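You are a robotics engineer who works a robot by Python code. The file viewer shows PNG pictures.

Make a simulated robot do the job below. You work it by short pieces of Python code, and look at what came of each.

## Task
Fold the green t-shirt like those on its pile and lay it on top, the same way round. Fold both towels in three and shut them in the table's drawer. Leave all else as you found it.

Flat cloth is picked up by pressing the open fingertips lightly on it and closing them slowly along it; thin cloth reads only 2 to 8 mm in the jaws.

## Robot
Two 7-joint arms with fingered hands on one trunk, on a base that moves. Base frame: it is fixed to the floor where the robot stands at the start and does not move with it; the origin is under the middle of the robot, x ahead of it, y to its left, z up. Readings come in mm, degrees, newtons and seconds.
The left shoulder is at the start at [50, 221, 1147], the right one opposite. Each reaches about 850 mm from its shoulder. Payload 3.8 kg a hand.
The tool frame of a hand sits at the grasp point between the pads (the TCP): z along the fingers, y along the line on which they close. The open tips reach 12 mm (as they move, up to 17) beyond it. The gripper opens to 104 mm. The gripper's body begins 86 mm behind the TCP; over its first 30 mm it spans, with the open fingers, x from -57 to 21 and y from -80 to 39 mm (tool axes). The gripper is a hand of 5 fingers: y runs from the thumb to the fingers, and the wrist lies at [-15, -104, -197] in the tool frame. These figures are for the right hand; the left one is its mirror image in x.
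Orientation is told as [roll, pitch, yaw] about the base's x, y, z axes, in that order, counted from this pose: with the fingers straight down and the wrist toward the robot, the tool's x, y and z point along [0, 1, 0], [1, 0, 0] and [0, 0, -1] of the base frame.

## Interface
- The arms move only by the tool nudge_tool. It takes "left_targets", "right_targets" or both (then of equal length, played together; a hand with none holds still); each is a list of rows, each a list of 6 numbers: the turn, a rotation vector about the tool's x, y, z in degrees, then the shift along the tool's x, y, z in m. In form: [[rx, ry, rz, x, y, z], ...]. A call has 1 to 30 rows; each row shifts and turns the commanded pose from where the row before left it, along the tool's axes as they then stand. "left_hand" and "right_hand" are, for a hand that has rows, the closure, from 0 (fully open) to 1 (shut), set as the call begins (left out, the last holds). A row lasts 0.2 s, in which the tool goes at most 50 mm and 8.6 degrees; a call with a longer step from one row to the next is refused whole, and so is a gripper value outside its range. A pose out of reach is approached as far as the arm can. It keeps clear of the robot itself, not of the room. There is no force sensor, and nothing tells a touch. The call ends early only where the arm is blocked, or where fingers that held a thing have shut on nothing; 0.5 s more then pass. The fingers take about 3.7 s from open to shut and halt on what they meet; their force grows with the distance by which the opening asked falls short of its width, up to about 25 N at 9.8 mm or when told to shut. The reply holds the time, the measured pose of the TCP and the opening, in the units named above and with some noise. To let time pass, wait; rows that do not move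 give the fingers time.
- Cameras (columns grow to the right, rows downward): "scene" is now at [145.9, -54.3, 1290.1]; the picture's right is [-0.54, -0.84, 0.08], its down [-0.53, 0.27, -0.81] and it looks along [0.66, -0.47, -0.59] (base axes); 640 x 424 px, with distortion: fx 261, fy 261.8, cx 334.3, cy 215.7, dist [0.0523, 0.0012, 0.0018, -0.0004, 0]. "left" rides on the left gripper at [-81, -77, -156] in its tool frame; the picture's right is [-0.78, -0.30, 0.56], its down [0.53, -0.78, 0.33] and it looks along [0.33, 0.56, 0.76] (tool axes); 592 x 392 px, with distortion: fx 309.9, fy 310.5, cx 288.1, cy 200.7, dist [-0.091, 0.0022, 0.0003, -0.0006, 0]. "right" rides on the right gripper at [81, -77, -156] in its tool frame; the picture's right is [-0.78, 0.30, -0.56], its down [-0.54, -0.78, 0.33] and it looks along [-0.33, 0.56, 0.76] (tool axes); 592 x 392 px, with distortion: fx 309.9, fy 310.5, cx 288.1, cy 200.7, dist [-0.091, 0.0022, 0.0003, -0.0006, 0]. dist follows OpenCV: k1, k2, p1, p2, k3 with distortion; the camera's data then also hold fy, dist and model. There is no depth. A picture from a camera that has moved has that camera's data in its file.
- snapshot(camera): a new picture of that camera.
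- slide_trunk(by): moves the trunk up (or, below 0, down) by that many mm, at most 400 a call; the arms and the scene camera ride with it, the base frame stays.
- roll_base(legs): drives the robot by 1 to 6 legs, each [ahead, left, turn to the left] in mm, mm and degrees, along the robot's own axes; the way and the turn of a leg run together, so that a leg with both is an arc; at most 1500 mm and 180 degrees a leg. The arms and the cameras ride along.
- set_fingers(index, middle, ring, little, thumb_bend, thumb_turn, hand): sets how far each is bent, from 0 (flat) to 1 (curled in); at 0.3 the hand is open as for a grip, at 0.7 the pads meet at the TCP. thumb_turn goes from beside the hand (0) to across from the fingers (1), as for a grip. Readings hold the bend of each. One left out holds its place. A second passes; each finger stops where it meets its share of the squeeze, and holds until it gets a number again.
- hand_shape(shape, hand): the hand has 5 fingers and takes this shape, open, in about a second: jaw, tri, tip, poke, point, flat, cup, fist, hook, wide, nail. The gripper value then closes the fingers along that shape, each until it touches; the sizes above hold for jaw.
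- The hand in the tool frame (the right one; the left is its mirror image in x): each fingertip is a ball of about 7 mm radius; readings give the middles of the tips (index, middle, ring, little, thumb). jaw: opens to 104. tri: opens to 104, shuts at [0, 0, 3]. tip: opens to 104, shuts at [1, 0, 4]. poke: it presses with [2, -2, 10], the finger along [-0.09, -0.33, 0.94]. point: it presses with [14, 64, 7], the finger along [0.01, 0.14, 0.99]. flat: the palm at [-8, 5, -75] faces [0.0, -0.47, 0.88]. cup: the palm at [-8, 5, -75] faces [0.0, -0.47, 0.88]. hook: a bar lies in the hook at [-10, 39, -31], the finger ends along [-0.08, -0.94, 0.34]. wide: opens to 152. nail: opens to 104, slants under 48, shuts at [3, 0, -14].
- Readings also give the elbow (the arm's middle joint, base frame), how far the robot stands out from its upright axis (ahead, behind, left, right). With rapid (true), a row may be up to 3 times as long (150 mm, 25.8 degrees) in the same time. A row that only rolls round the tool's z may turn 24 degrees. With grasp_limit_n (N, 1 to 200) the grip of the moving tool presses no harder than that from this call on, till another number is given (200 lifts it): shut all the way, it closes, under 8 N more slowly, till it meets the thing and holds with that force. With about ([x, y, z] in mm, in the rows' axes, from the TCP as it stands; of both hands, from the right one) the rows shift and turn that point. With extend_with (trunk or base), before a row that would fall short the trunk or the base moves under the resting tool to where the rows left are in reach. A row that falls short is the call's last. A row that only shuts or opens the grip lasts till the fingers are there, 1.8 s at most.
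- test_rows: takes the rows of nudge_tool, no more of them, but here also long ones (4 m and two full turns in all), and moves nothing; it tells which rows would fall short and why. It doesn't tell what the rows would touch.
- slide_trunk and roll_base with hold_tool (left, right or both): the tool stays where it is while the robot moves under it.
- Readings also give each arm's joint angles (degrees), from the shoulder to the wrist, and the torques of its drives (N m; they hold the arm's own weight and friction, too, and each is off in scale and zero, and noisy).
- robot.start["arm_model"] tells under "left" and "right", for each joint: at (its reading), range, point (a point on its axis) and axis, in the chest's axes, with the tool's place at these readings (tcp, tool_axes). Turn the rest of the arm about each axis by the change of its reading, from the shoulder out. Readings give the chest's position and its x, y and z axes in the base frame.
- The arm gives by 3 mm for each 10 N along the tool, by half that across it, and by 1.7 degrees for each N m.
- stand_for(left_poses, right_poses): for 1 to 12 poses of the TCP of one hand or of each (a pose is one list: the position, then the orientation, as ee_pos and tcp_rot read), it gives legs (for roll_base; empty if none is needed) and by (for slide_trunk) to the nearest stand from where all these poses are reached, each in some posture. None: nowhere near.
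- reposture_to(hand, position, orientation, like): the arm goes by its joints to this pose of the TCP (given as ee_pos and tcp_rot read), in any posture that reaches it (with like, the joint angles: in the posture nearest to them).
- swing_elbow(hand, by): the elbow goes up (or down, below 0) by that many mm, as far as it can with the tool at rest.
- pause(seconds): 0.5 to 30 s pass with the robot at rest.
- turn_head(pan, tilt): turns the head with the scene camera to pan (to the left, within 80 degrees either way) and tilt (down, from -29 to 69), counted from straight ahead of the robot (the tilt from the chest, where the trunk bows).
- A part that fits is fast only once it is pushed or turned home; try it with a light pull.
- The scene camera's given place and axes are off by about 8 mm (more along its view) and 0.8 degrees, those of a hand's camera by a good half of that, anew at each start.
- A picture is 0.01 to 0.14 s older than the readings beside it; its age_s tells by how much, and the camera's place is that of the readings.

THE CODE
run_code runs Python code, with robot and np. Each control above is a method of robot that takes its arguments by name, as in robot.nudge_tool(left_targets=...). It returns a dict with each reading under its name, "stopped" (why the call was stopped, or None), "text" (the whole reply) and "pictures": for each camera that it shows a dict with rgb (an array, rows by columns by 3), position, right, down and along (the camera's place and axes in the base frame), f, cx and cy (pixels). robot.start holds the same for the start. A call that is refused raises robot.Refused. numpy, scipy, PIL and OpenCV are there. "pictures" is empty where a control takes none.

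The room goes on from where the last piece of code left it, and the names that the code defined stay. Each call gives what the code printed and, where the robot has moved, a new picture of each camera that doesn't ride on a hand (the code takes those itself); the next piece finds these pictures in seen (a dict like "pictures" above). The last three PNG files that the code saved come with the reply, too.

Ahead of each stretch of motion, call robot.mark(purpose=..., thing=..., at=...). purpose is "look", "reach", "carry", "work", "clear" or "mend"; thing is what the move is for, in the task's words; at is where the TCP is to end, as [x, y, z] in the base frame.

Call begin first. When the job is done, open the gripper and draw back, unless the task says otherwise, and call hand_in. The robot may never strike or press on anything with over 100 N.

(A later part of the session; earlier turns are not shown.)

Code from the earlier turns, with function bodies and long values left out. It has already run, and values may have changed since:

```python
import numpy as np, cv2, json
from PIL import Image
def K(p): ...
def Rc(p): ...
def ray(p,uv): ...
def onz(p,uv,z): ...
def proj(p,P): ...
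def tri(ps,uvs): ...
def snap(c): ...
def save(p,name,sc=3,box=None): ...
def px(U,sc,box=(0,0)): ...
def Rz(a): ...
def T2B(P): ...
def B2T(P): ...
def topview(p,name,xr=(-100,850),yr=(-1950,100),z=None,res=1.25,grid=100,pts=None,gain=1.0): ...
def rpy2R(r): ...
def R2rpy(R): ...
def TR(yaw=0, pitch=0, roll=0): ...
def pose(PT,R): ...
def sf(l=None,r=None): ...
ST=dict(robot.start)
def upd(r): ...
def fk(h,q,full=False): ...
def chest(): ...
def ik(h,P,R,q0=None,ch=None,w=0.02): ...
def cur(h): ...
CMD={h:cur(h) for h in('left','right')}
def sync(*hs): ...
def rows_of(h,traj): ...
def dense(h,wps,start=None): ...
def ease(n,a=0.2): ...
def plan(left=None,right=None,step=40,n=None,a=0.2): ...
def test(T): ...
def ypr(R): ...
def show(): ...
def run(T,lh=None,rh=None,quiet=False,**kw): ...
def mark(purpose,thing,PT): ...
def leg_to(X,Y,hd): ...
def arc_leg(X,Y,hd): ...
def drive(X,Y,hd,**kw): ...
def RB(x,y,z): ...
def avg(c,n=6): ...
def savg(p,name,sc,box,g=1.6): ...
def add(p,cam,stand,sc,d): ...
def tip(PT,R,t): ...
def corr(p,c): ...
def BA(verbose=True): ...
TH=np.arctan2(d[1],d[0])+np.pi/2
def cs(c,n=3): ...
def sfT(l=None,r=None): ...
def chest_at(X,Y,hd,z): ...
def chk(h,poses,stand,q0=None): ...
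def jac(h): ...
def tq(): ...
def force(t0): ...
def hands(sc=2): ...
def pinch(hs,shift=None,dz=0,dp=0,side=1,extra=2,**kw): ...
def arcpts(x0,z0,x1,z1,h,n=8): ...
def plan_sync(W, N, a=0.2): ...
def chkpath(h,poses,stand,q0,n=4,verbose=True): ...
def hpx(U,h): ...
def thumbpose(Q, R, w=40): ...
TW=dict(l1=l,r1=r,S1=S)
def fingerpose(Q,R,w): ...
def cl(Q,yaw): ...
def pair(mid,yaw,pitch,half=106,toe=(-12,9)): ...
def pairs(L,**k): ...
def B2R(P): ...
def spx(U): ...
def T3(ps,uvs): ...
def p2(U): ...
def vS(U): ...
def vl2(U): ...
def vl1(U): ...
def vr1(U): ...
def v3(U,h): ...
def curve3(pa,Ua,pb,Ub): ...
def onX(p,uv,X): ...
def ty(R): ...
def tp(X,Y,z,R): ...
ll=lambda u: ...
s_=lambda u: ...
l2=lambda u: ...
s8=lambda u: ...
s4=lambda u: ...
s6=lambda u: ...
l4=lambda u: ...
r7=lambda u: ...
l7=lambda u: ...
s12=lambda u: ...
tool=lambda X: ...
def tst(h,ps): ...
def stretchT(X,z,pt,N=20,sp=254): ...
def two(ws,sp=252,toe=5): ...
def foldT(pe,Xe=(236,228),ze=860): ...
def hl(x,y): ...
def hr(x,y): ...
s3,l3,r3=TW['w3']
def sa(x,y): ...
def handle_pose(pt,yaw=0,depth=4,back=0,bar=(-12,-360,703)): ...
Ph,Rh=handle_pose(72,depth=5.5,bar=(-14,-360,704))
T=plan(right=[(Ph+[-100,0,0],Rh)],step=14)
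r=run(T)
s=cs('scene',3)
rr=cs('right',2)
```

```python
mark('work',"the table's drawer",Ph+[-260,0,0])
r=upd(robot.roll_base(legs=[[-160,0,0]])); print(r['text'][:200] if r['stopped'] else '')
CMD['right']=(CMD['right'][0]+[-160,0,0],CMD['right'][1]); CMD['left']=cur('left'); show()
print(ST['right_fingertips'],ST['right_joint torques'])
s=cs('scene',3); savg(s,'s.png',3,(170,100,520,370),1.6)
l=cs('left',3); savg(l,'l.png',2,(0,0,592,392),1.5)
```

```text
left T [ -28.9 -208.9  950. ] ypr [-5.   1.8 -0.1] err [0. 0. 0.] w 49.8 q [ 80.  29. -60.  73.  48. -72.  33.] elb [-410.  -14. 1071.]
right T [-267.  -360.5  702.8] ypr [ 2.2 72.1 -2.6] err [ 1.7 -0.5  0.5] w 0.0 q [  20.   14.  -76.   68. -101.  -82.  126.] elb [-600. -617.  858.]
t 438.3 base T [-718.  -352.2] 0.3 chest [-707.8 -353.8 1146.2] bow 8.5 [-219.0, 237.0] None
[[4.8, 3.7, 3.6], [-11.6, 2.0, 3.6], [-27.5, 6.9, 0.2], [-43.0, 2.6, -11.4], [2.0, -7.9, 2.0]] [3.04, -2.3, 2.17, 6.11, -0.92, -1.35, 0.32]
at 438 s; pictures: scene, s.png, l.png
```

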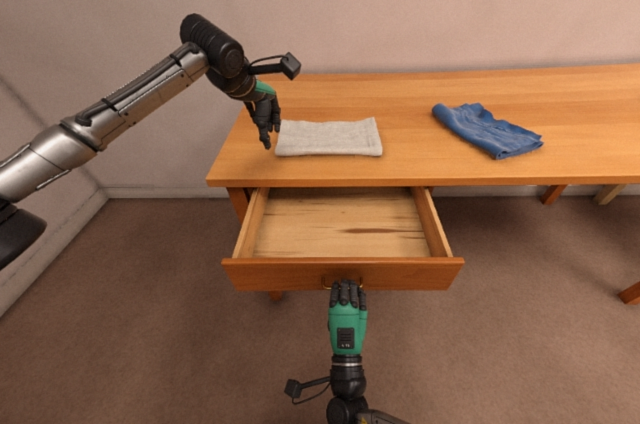

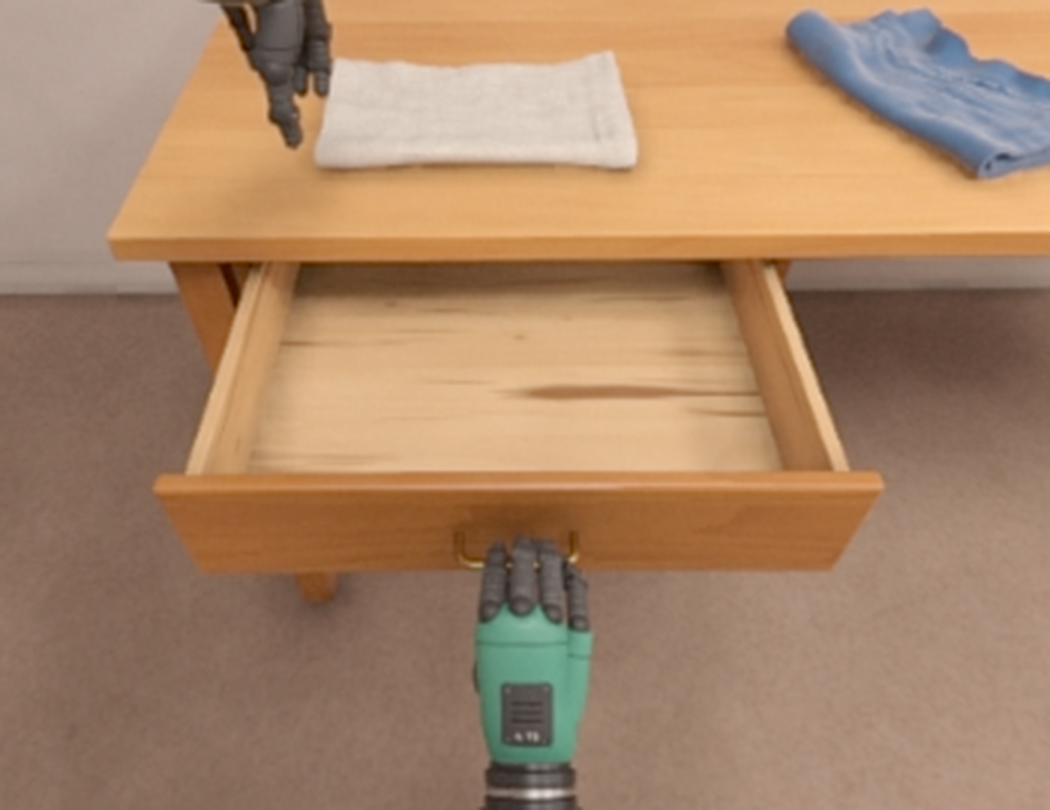

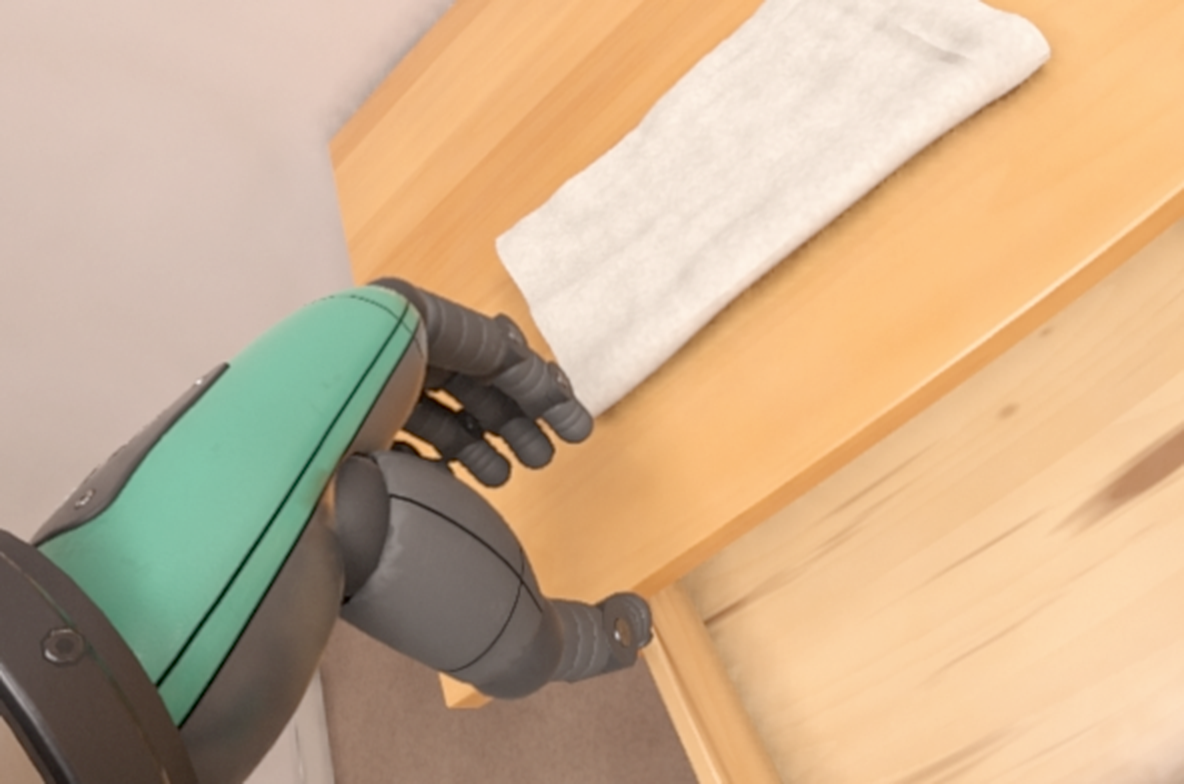

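```python
TW['d1']=(s,l)
def sb(x,y): return (170+x/3-0.33,100+y/3-0.33)
def lb(x,y): return (x/2-0.25,y/2-0.25)
print('knot',T3([s,l],[sb(520,337),lb(1008,410)]))
print('knot2',T3([s,l],[sb(523,393),lb(1085,515)]))
print('streak end',T3([s,l],[sb(281,343),lb(708,621)]))
for z in(650,657):
    print(z,'floor edges',B2T(onz(s,np.array([sb(246,470),sb(298,268),sb(781,468),sb(722,266)]),z)).round(0).tolist())
print('front top',B2T(onz(s,np.array([sb(157,487),sb(160,476),sb(880,487),sb(877,474)]),767)).round(0).tolist())
for z in (745,755): print('side top',B2T(onz(s,np.array([sb(187,472),sb(202,472),sb(835,470),sb(850,470)]),z)).round(0).tolist())
print(curve3(l,np.array([lb(690,700),lb(715,760)]),s,[sb(202,472),sb(272,264)]))
```

```text
knot (array([   9.6, -378.4,  660.1]), [1.2, 1.2])
knot2 (array([ -65.8, -374.8,  656. ]), [4.0, 4.0])
streak end (array([   3.5, -128.6,  658. ]), [2.2, 2.2])
650 floor edges [[-149.0, -121.0, 650.0], [132.0, -121.0, 650.0], [-149.0, -613.0, 650.0], [132.0, -615.0, 650.0]]
657 floor edges [[-154.0, -124.0, 657.0], [124.0, -123.0, 657.0], [-154.0, -610.0, 657.0], [124.0, -612.0, 657.0]]
front top [[-243.0, -105.0, 767.0], [-234.0, -105.0, 767.0], [-245.0, -629.0, 767.0], [-234.0, -631.0, 767.0]]
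side top [[-216.0, -113.0, 745.0], [-216.0, -124.0, 745.0], [-216.0, -613.0, 745.0], [-216.0, -624.0, 745.0]]
side top [[-222.0, -118.0, 755.0], [-223.0, -129.0, 755.0], [-223.0, -608.0, 755.0], [-223.0, -619.0, 755.0]]
[ -55. -132.  752.] 147 0.0
[ -86. -123.  735.] 110 0.0
[[ -54.7 -131.7  752.3]
 [ -86.5 -122.9  735.2]]
at 438 s; pictures: none, as the robot has not moved
```

```python
mark('work',"the table's drawer",Ph+[-365,0,0])
r=upd(robot.roll_base(legs=[[-105,0,0]],hold_tool='right')); print(r['stopped']); sync(); show()
P0,R0=CMD['right']
T=plan(right=[(np.array([Ph[0]-368,P0[1],P0[2]]),R0)],step=9); r=robot.test_rows(right_targets=rows_of('right',T['right'])); print(len(T['right']),r['text'][:300].split('\n')[0])
if 'every row' in r['text']:
    r=run(T)
    print(ST['right_fingertips'],ST['right_joint torques'])
    s=cs('scene',3); savg(s,'s.png',3,(170,80,520,350),1.6)
```

```text
None
left T [-133.1 -209.9  949.9] ypr [-5.   1.7 -0.1] err [0. 0. 0.] w 49.8 q [ 80.  29. -60.  73.  48. -72.  33.] elb [-515.  -14. 1071.]
right T [-264.9 -361.   702. ] ypr [ 3.4 72.  -4.1] err [0. 0. 0.] w 0.0 q [ 32.   4. -73.  48. -98. -74. 136.] elb [-648. -570.  875.]
t 441.3 base T [-826.8 -352.9] 0.2 chest [-812.  -354.5 1146. ] bow 8.6 [-219.0, 237.0] None
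13 every row is in reach
left T [-131.6 -209.6  948.9] ypr [-5.   1.7 -0.1] err [ 1.5  0.3 -1. ] w 49.8 q [ 80.  29. -60.  73.  48. -72.  33.] elb [-515.  -14. 1072.]
right T [-367.8 -361.   701.6] ypr [ 4.5 71.9 -5.3] err [ 9.   0.1 -0.4] w 0.0 q [  22.   14.  -77.   68. -100.  -82.  126.] elb [-700. -617.  859.]
t 444.2 base T [-826.7 -352.8] 0.2 chest [-810.2 -354.5 1146.3] bow 8.6 [-219.0, 237.0] None
[[5.2, 4.1, 3.9], [-9.6, 2.2, 3.9], [-26.7, 6.5, -0.2], [-41.7, 4.4, -11.7], [1.8, -7.1, 1.9]] [-0.12, -2.81, -0.45, 6.83, -1.62, -2.29, 0.08]
at 444 s; pictures: scene, s.png
```

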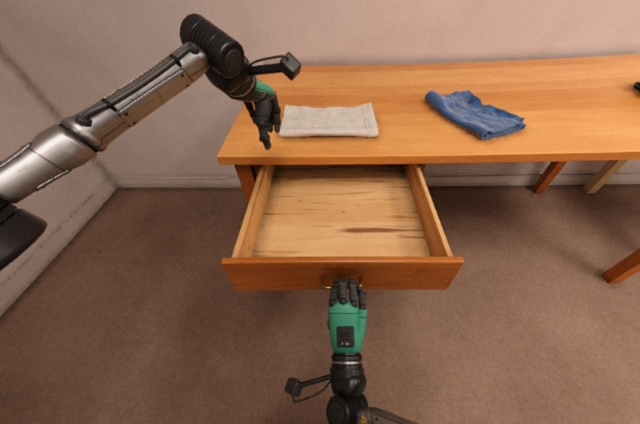

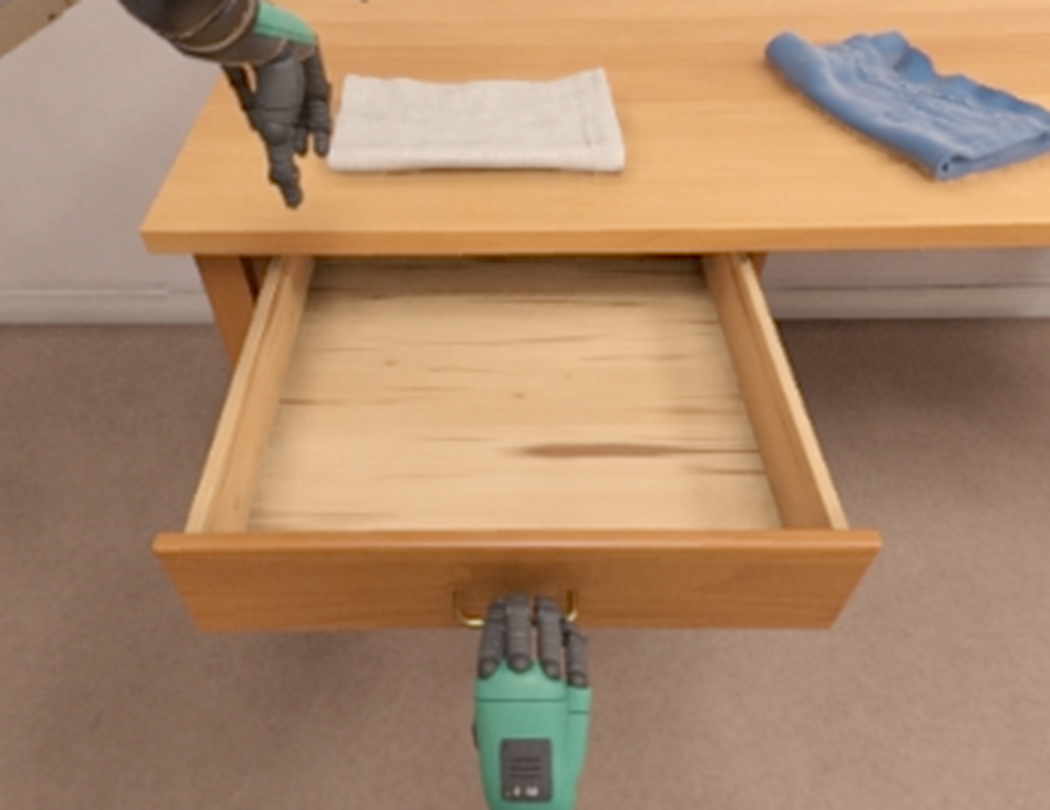

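```python
P0,R0=CMD['right']
for d in(36,28,20):
    T=plan(right=[(P0+[-d,0,0],R0)],step=8); r=robot.test_rows(right_targets=rows_of('right',T['right'])); print(d,len(T['right']),r['text'][:300].split('\n')[0])
    if 'every row' in r['text']: break
# the way off the handle afterwards
P1=P0+[-d+8,0,0]; A=Rz(-TH)@R0
W=[(P0+[-d,0,0],R0),(P1,R0),(P1-A[:,2]*24,R0),(P1+[-30,-10,70],TR(3,62)),(P1+[0,-40,170],TR(4,40)),((-200,-440,940),TR(5,15))]
T3_=plan(right=W,step=35); r=robot.test_rows(right_targets=rows_of('right',T3_['right'])); print(r['text'][:300].split('\n')[0])
```

```text
36 5 right hand would fall short: row 5 (row 5: the arm would meet the robot's body; short by 5.0 mm and 0.0 degrees; no clear posture reaches the last pose from here; it does with the base -71.0 mm ahead and 71.0 to the left; it does with the tool turned by [10.0, 28.0, -1.0] degrees about the base axes
28 4 every row is in reach
right hand would fall short: row 3 (row 3: the arm would meet the robot's body; short by 25.0 mm and 1.0 degrees; another posture of the arm reaches the last pose; with extend_with the robot looks for a place from which the rows are in reach)
at 444 s; pictures: scene
```

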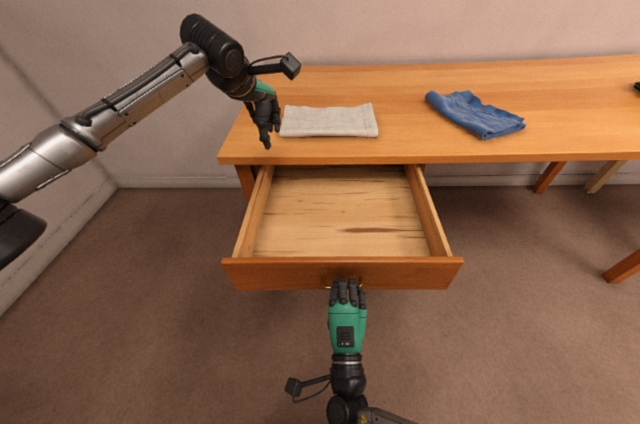

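```python
d=27
P1=P0+[-d+8,0,0]
for yw,dy in((12,-10),(20,-15),(28,-20)):
    W=[(P1+[-24,dy,6],TR(yw,70)),(P1+[-32,dy-15,70],TR(yw,60)),(P1+[0,-50,170],TR(10,40)),((-200,-440,940),TR(5,15))]
    keep=CMD['right']; CMD['right']=(P1,R0); T3_=plan(right=W,step=30); CMD['right']=keep
    r=robot.test_rows(right_targets=rows_of('right',[(P1,R0)]+T3_['right'])); print(yw,r['text'][:200].split('\n')[0])
```

```text
12 right hand would fall short: row 4, 5, 6, 7, 8, 9, 10 (row 4: the arm would meet the robot's body; short by 6.0 mm and 3.0 degrees; another posture of the arm reaches the last pose; with extend_with t
20 right hand would fall short: row 8, 9, 10, 11, 12, 13, 14, 15, 16, 17, 18, 19 (row 8: the arm would meet the robot's body; short by 29.0 mm and 4.0 degrees; another posture of the arm reaches the last
28 every row is in reach
at 444 s; pictures: scene
```

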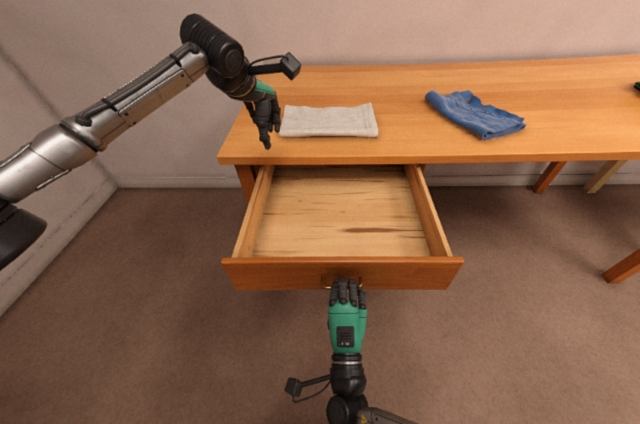

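```python
T=plan(right=[(P0+[-d,0,0],R0)],step=8)
r=run(T); print(ST['right_joint torques'])
if not r['stopped']:
    P1=np.array([cur('right')[0][0],P0[1],P0[2]]); print(P1)
    W=[(P1+[-24,-20,6],TR(28,70)),(P1+[-32,-35,70],TR(28,60)),(P1+[0,-55,170],TR(12,40)),((-170,-444,930),TR(5,12))]
    keep=CMD['right']; CMD['right']=(P1,R0); T3_=plan(right=W,step=40); CMD['right']=keep
    T={'right':[(P1,R0)]*5+T3_['right']}
    r=robot.test_rows(right_targets=rows_of('right',T['right'])); print(len(T['right']),r['text'][:200].split('\n')[0])
    if 'every row' in r['text']:
        mark('clear',"the table's drawer",T['right'][-1][0])
        r=run(T,rh=1-34/104)
        s=cs('scene',3); savg(s,'s.png',3,(170,80,520,350),1.6)
```

```text
left T [-129.2 -209.2  947.3] ypr [-5.   1.5 -0.1] err [ 3.9  0.7 -2.6] w 49.8 q [ 80.  29. -60.  73.  48. -72.  33.] elb [-514.  -14. 1072.]
right T [-383.1 -362.   700.8] ypr [ 4.  71.8 -4.8] err [20.6 -1.  -1.2] w 0.0 q [ 32.  16. -96.  70. -85. -93. 124.] elb [-661. -625.  873.]
t 446.1 base T [-826.4 -352.8] 0.2 chest [-807.1 -353.8 1146. ] bow 8.8 [-219.0, 237.0] None
[-7.48, -2.98, -5.09, 8.86, -2.67, -3.17, 0.0]
[-383.1 -361.   702. ]
22 every row is in reach
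left T [-133.2 -209.9  949.8] ypr [-5.   1.8 -0. ] err [-0.1 -0.  -0.1] w 49.8 q [ 80.  29. -60.  73.  48. -72.  33.] elb [-515.  -14. 1072.]
right T [-169.9 -444.5  931.6] ypr [ 5.2 11.8  0.1] err [ 0.1 -0.5  1.6] w 32.7 q [ 83.  36. -76.  92.  38. -64.  56.] elb [-526. -721. 1080.]
t 450.8 base T [-826.8 -352.9] 0.2 chest [-812.5 -354.7 1147. ] bow 8.5 [-219.0, 237.0] None
at 451 s; pictures: scene, s.png
```

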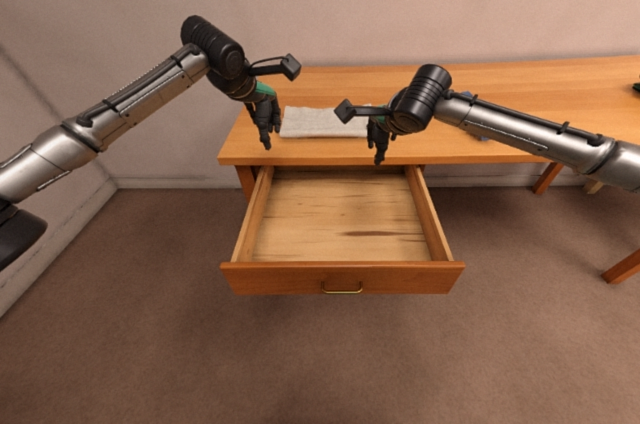

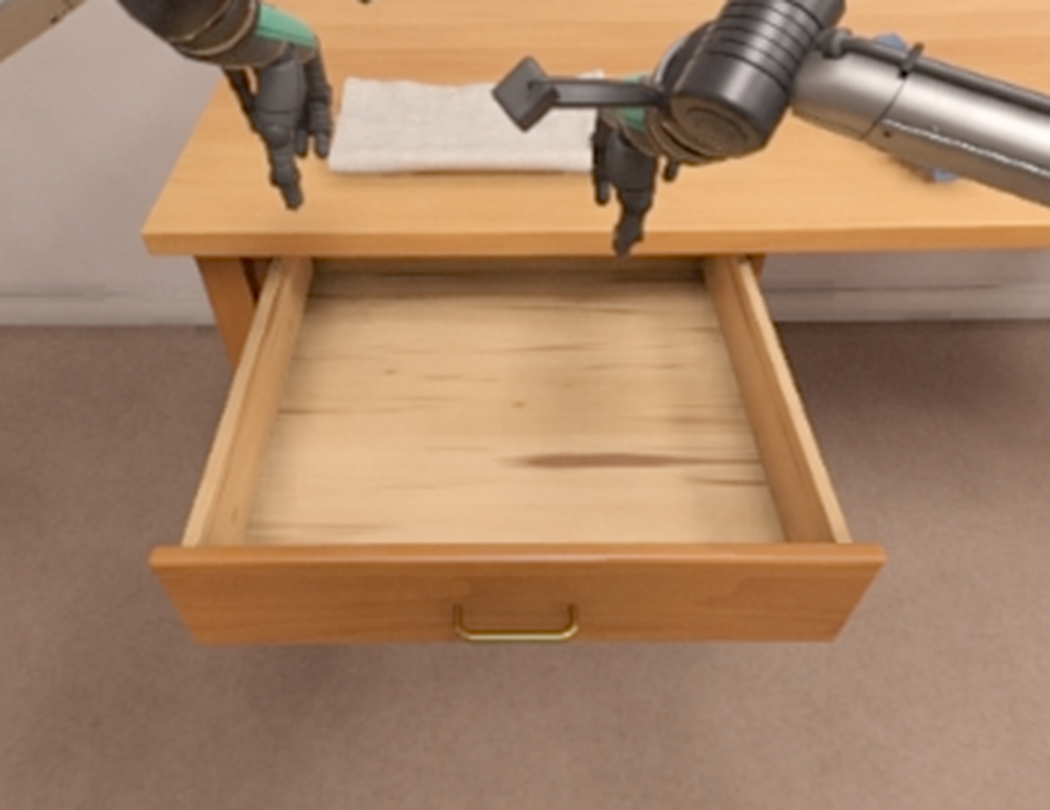

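```python
s=cs('scene',8); savg(s,'s.png',7,(250,150,440,200),2.2)
def sb(x,y): return (170+x/3-0.33,80+y/3-0.33)
print('front top',B2T(onz(s,np.array([sb(152,560),sb(155,548),sb(885,557),sb(882,545)]),767)).round(0).tolist())
print('knot',B2T(onz(s,np.array([sb(518,404)]),659)))
for y in(166,170,173,176): print(y,B2T(onz(s,np.array([(340,y)],float),657)).round(0))
l=cs('left',3); rr=cs('right',3)
Image.fromarray((255*(np.hstack([l['rgb'],rr['rgb']])/255.)**(1/1.4)).astype(np.uint8)).save('lr.png')
```

```text
front top [[-358.0, -105.0, 767.0], [-348.0, -104.0, 767.0], [-358.0, -631.0, 767.0], [-348.0, -633.0, 767.0]]
knot [[-103.2 -375.9  659. ]]
166 [[ 153. -372.  657.]]
170 [[ 128. -372.  657.]]
173 [[ 110. -372.  657.]]
176 [[  92. -372.  657.]]
at 451 s; pictures: s.png, lr.png
```

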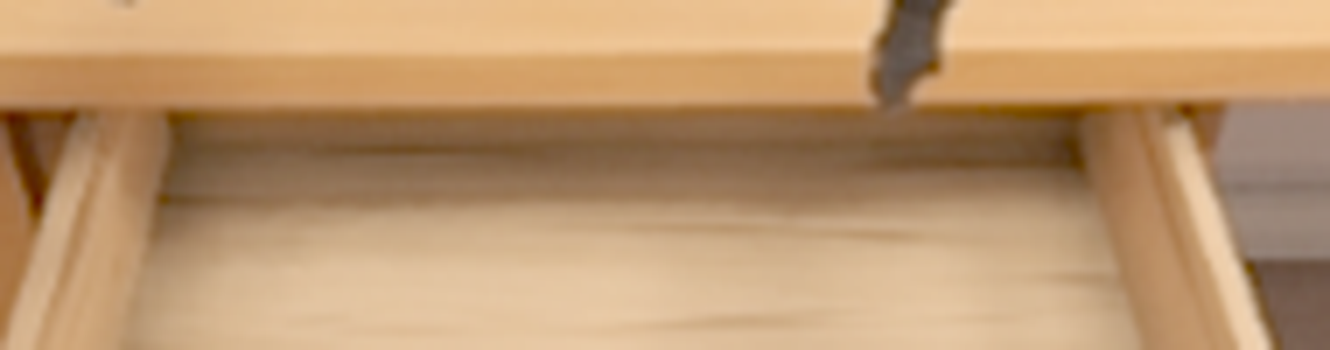

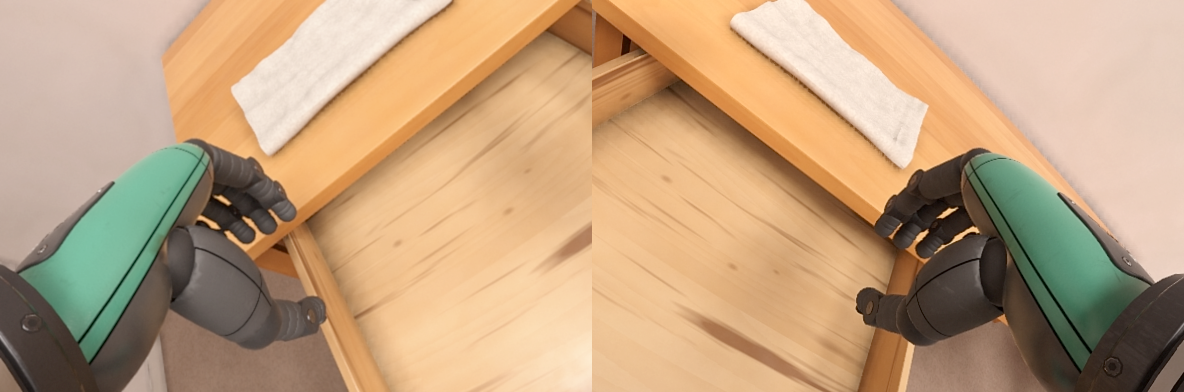

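```python
mark('reach','white towel',(110,-444,850))
upd(robot.roll_base(legs=[[232,0,0]])); sync(); show()
s=cs('scene',4); l=cs('left',3); rr=cs('right',3)
savg(s,'s.png',4,(210,100,460,240),1.3)
Image.fromarray(np.hstack([l['rgb'],rr['rgb']])).resize((1776,588),Image.LANCZOS).save('lr.png')
```

```text
left T [  98.3 -207.2  949.6] ypr [-4.9  1.7  0. ] err [0. 0. 0.] w 49.8 q [ 80.  29. -60.  73.  48. -72.  33.] elb [-284.  -13. 1072.]
right T [  62.2 -441.6  930.5] ypr [ 5.3 12.   0. ] err [0. 0. 0.] w 32.7 q [ 83.  36. -76.  92.  38. -64.  57.] elb [-293. -720. 1079.]
t 453.9 base T [-593.5 -358.1] 0.3 chest [-580.4 -353.8 1147. ] bow 8.5 [-220.0, 236.0] None
at 454 s; pictures: scene, s.png, lr.png
```

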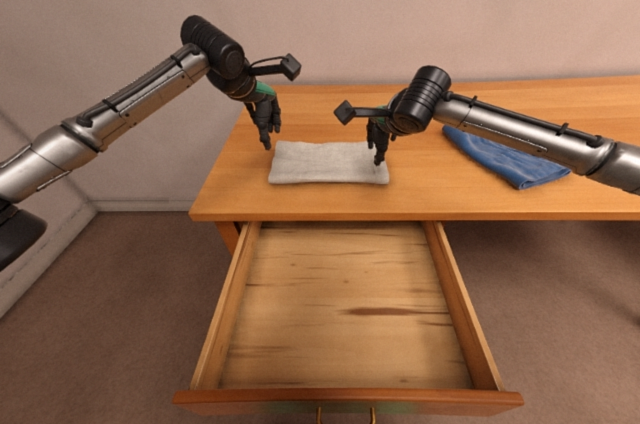

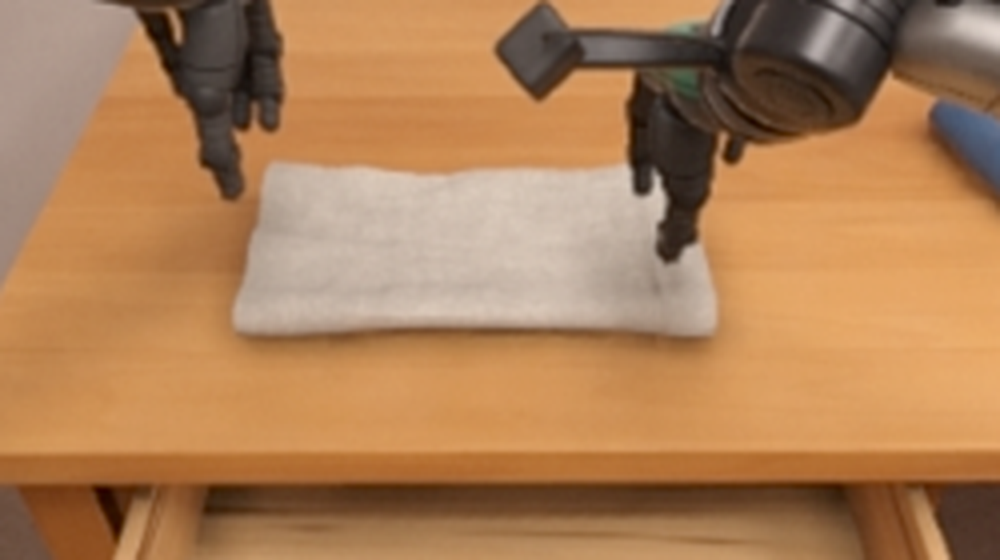

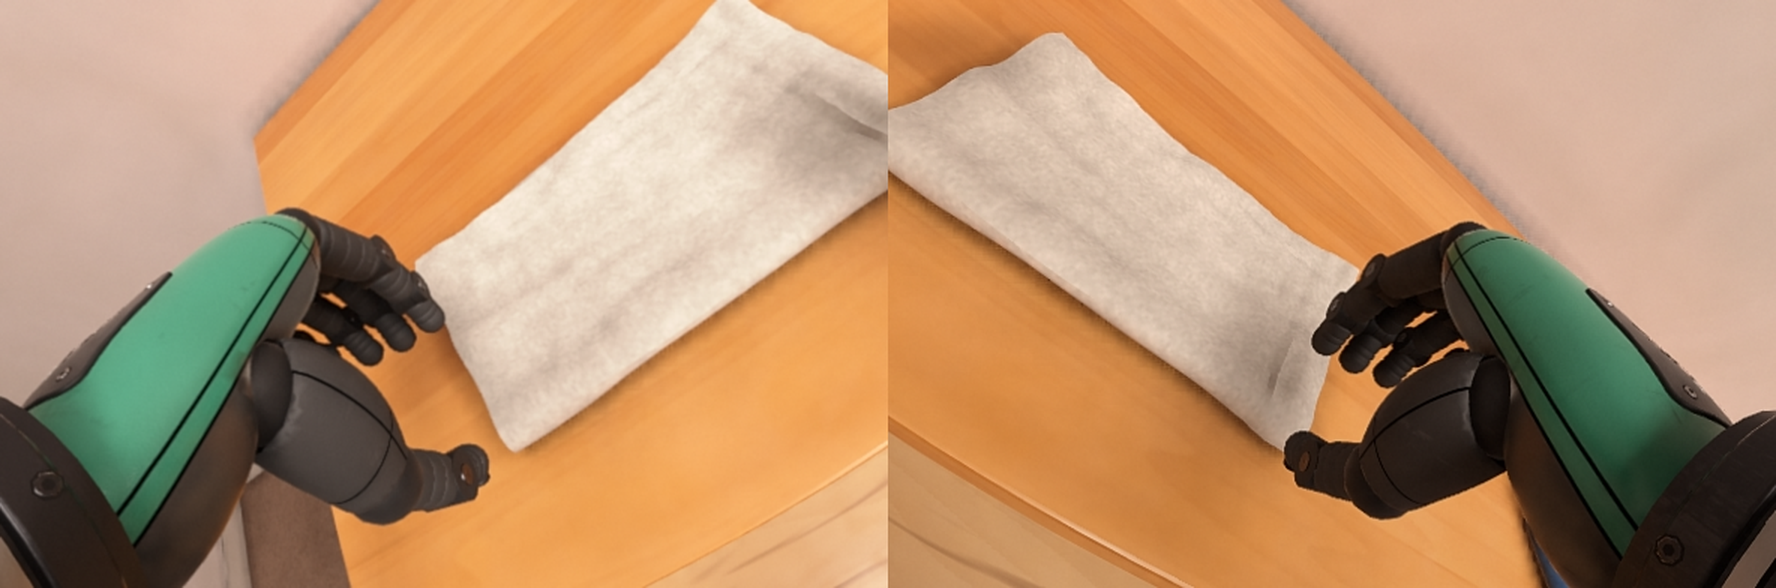

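```python
def lL(x,y): return (x/1.5-0.17,y/1.5-0.17)
def lR(x,y): return ((x-888)/1.5-0.17,y/1.5-0.17)
def sc(x,y): return (210+x/4-0.375,100+y/4-0.375)
print('L',B2T(onz(l,np.array([lL(515,451),lL(600,397),lL(700,327),lL(800,260),lL(886,195)]),811)).round(0).tolist())
print('R',B2T(onz(rr,np.array([lR(890,172),lR(1000,248),lR(1100,318),lR(1200,390),lR(1280,448)]),811)).round(0).tolist())
print('S',B2T(onz(s,np.array([sc(237,333),sc(310,334),sc(470,329),sc(640,332),sc(715,335)]),809)).round(0).tolist())
print('table edge',B2T(onz(l,np.array([lL(700,553),lL(886,437)]),800.5)).round(0).tolist(),B2T(onz(rr,np.array([lR(890,418),lR(1140,580)]),800.5)).round(0).tolist(),B2T(onz(s,np.array([sc(300,455),sc(700,452)]),800.5)).round(0).tolist())
print('far corners',T3([l,rr,s],[lL(416,264),lR(1060,34),sc(270,162)]))
```

```text
L [[102.0, -176.0, 811.0], [102.0, -242.0, 811.0], [103.0, -314.0, 811.0], [101.0, -380.0, 811.0], [101.0, -439.0, 811.0]]
R [[103.0, -204.0, 811.0], [106.0, -276.0, 811.0], [107.0, -345.0, 811.0], [104.0, -419.0, 811.0], [101.0, -485.0, 811.0]]
S [[102.0, -175.0, 809.0], [101.0, -224.0, 809.0], [106.0, -330.0, 809.0], [102.0, -443.0, 809.0], [98.0, -492.0, 809.0]]
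table edge [[3.0, -240.0, 800.0], [5.0, -351.0, 800.0]] [[4.0, -300.0, 800.0], [-2.0, -442.0, 800.0]] [[-1.0, -229.0, 800.0], [-0.0, -470.0, 800.0]]
far corners (array([ 272. , -178.2,  833.4]), [2.1, 2.1, 2.4])
at 454 s; pictures: none, as the robot has not moved
```

```python
RL=TR(-4,10); RR=TR(4,10)
W={'left':[thumbpose((80,-224,850),RL,50),thumbpose((82,-224,808.5),RL,50)],'right':[thumbpose((76,-444,850),RR,50),thumbpose((82,-444,808.5),RR,50)]}
T=plan_sync(W,9); r=robot.test_rows(**{h+'_targets':rows_of(h,T[h]) for h in T}); print(r['text'][:200].split('\n')[0])
if 'every row' in r['text']:
    mark('reach','white towel',T['right'][-1][0])
    r=run(T,rh=1-50/104)
    l,rr=hands(); print({k:ST[k] for k in ST if 'tip' in k})
```

```text
every row is in reach
left T [ 112.4 -226.8  819.5] ypr [-4.1 10.2 -0. ] err [-1.  -0.6  2.4] w 50.2 q [ 68.  26. -65.  69.  31. -51.  44.] elb [-302.  -27. 1013.]
right T [ 112.6 -441.5  820.3] ypr [ 4.2 10.1  0.2] err [-0.8  0.4  3.2] w 47.5 q [ 76.  24. -80.  67.  34. -50.  54.] elb [-280. -667. 1043.]
t 456.1 base T [-593.5 -358.1] 0.3 chest [-582.4 -353.7 1147.9] bow 8.4 [-220.0, 236.0] None
{'left_fingertips': [[-6.1, 32.5, 3.9], [10.3, 32.7, 4.1], [27.7, 32.9, 1.0], [41.9, 33.6, -11.8], [-0.7, -32.2, 2.5]], 'right_fingertips': [[6.0, 32.1, 4.5], [-11.3, 31.8, 4.1], [-27.6, 32.6, 1.0], [-43.0, 34.2, -12.7], [-1.0, -33.0, 3.3]]}
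at 456 s; pictures: scene, h.png
```

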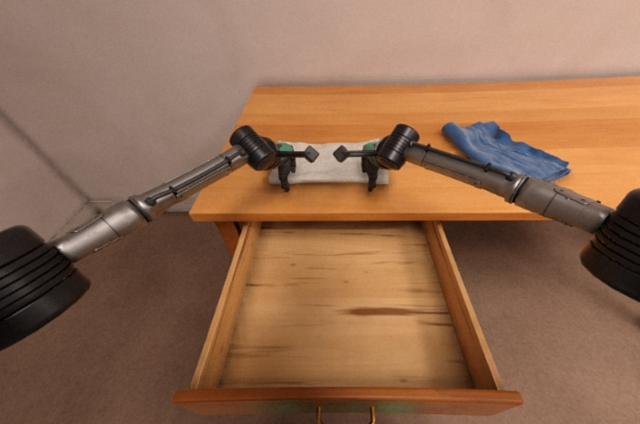

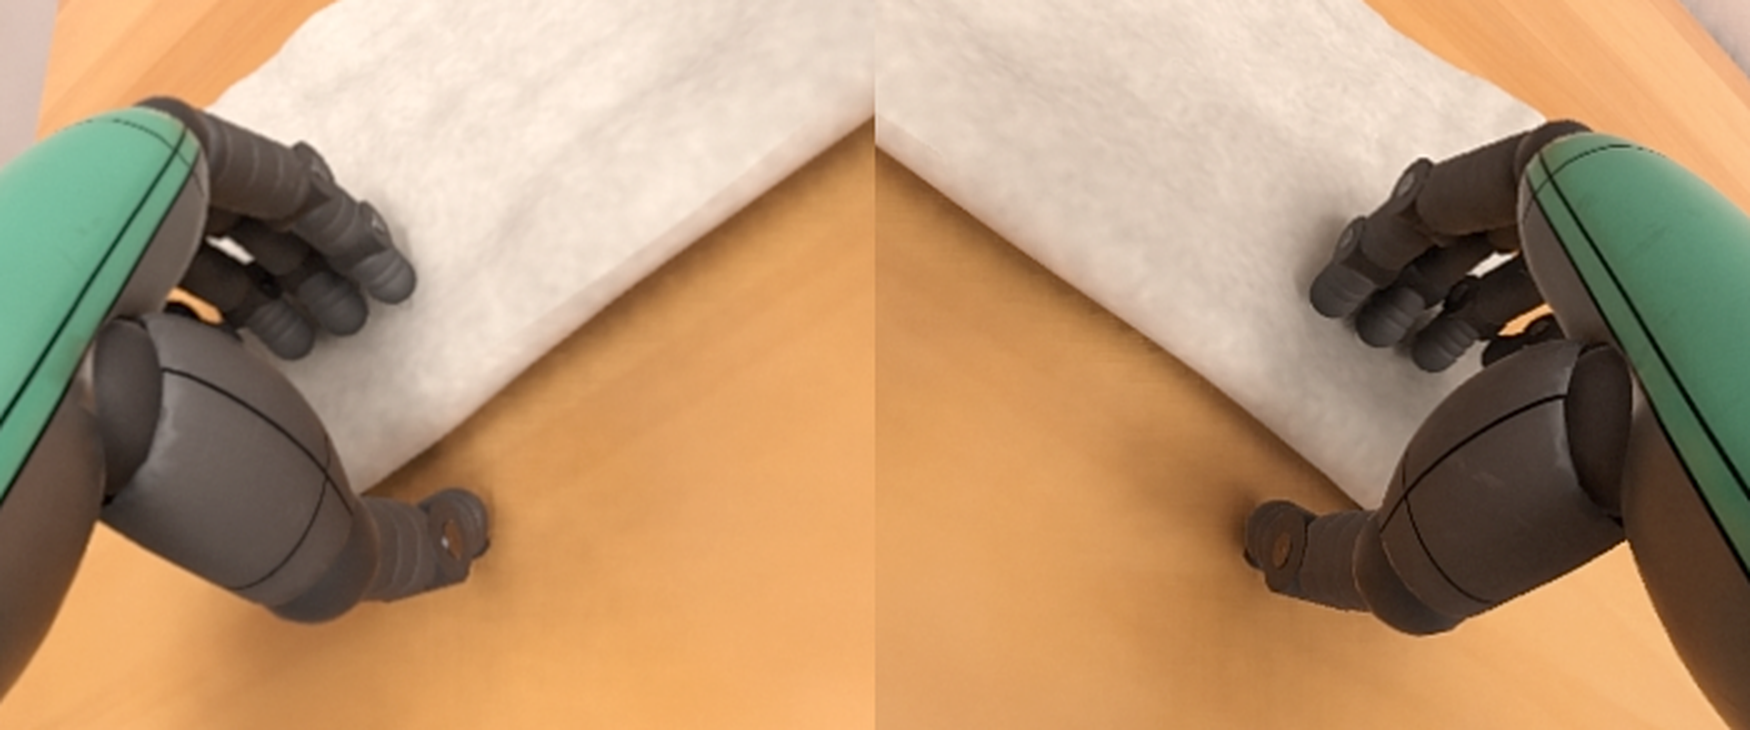

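```python
T={'left':[],'right':[]}
Qf={h:CMD[h][0]+Rz(-TH)@CMD[h][1]@[0,32.5,4] for h in T}; print(Qf)
for i in range(11):
    w=max(8,50-5.6*(i+1)); pt=min(18,np.degrees(np.arcsin(12/(w+15))))
    for h,yw in(('left',-4),('right',4)):
        T[h].append(fingerpose(Qf[h]+[0,0,1.0],TR(yw,pt),w))
r=run(T,lh=1,rh=1)
l,rr=hands(); print({k:ST[k] for k in ST if 'tip' in k})
s=cs('scene',3); savg(s,'s.png',4,(210,100,460,240),1.3)
```

```text
{'left': array([ 146. , -228.5,  818.8]), 'right': array([ 146. , -439.5,  818.8])}
left T [ 133.3 -228.3  823.3] ypr [-3.9 18.3 -0. ] err [-0.5 -0.7  3.2] w 0.0 q [ 66.  25. -64.  68.  20. -44.  50.] elb [-305.  -30. 1004.]
right T [ 133.5 -438.8  824.1] ypr [ 4.2 18.2 -0.1] err [-0.4  1.6  4. ] w 0.0 q [ 74.  24. -79.  66.  23. -44.  62.] elb [-283. -663. 1034.]
t 458.8 base T [-593.4 -358. ] 0.3 chest [-582.1 -353.6 1147.8] bow 8.4 [-220.0, 236.0] None
{'left_fingertips': [[-7.6, 6.0, 5.0], [9.9, 5.0, 4.7], [28.0, 1.3, -0.2], [42.6, 1.2, -12.3], [-1.1, -14.2, 3.2]], 'right_fingertips': [[5.1, 3.8, 3.7], [-11.7, 6.0, 4.5], [-27.5, 1.3, 0.9], [-42.6, 2.5, -12.5], [1.0, -12.4, 2.9]]}
at 459 s; pictures: scene, h.png, s.png
```

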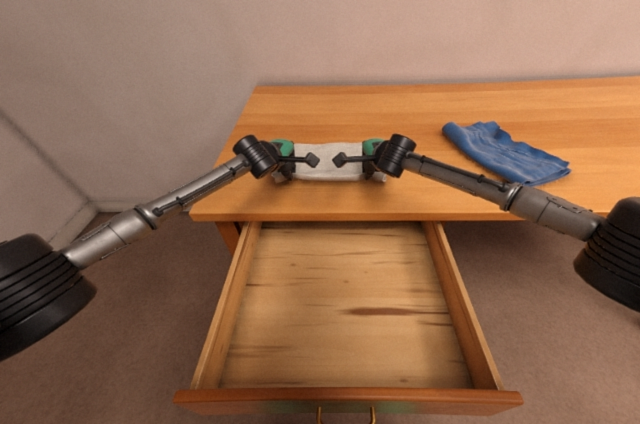

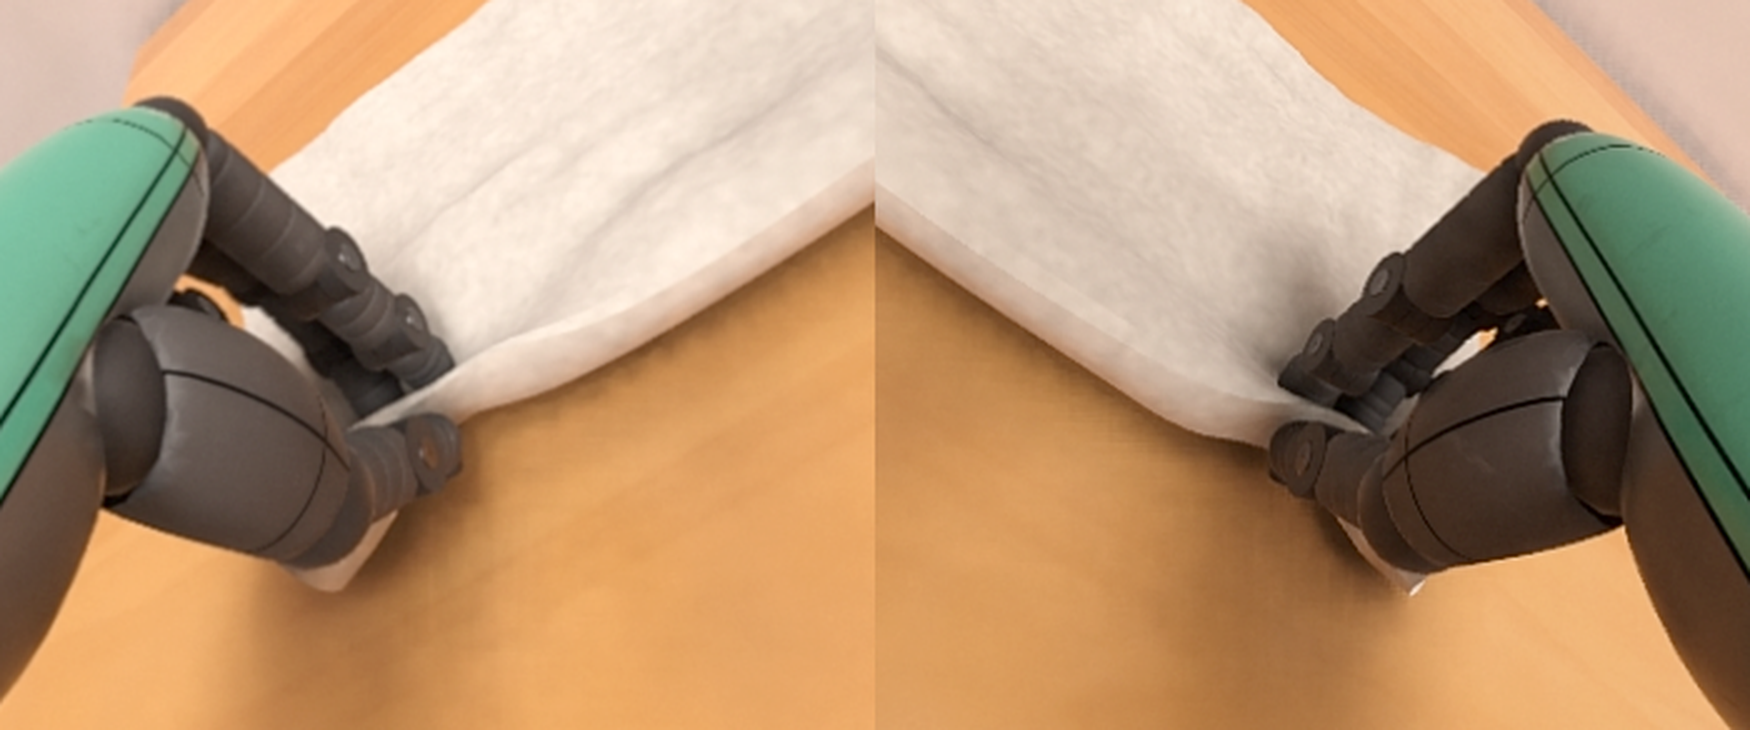

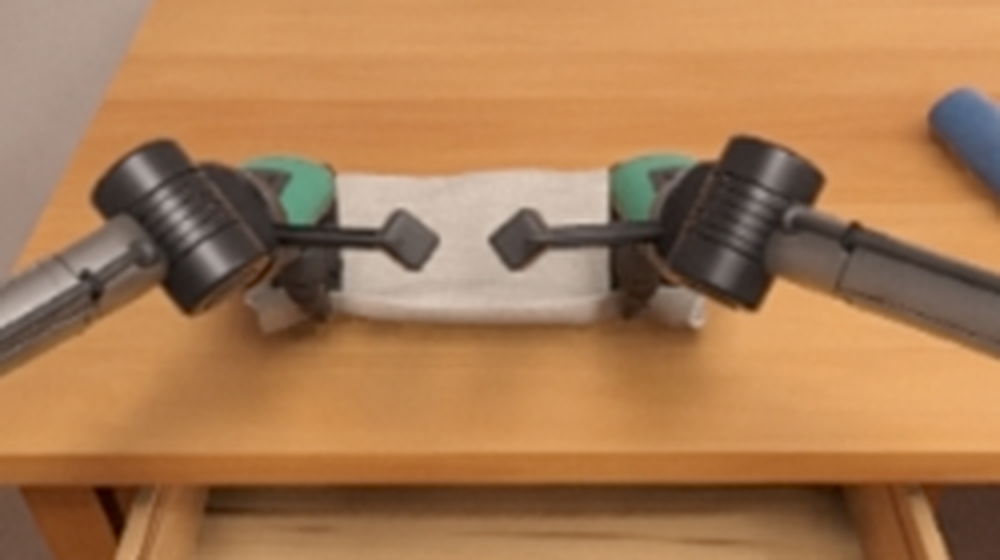

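```python
def two2(ws,sp=211,toe=4):
    return {h:[((X,Y+s*sp/2,z),TR(-toe*s,pt)) for X,Y,z,pt in ws] for h,s in(('left',1),('right',-1))}
T=plan_sync(two2([(148,-334,885,18),(130,-340,965,18),(30,-358,975,15),(-45,-367,900,12),(-48,-367,850,12)]),20)
r=robot.test_rows(**{h+'_targets':rows_of(h,T[h]) for h in T}); print(r['text'][:200].split('\n')[0])
if 'every row' in r['text']:
    mark('carry','white towel',T['right'][-1][0])
    r=run(T)
    l,rr=hands(); print({k:ST[k] for k in ST if 'tip' in k})
    Image.fromarray(np.hstack([l['rgb'],rr['rgb']])).resize((1776,588),Image.LANCZOS).save('lr.png')
    s=cs('scene',3); savg(s,'s.png',4,(210,150,470,330),1.3)
```

```text
every row is in reach
left T [ -48.  -262.   850.1] ypr [-3.9 12.1 -0.2] err [-0.  -0.5  0.1] w 0.0 q [ 59.  43. -67. 114.  18. -72.  65.] elb [-358.   47. 1002.]
right T [ -47.8 -472.2  851.2] ypr [ 4.  12.1 -0. ] err [0.2 0.3 1.2] w 0.0 q [ 71.  51. -80. 116.  23. -66.  72.] elb [-354. -782. 1050.]
t 464.0 base T [-593.5 -358.1] 0.3 chest [-580.9 -353.9 1147. ] bow 8.5 [-220.0, 236.0] None
{'left_fingertips': [[-5.9, 4.2, 4.7], [11.5, 3.7, 4.2], [28.0, 1.3, -0.2], [42.6, 1.2, -12.3], [-1.1, -14.2, 3.2]], 'right_fingertips': [[5.7, 4.8, 5.2], [-10.1, 4.0, 4.9], [-27.5, 1.3, 0.9], [-42.6, 2.5, -12.5], [1.3, -12.3, 2.9]]}
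at 465 s; pictures: scene, h.png, lr.png, s.png
```

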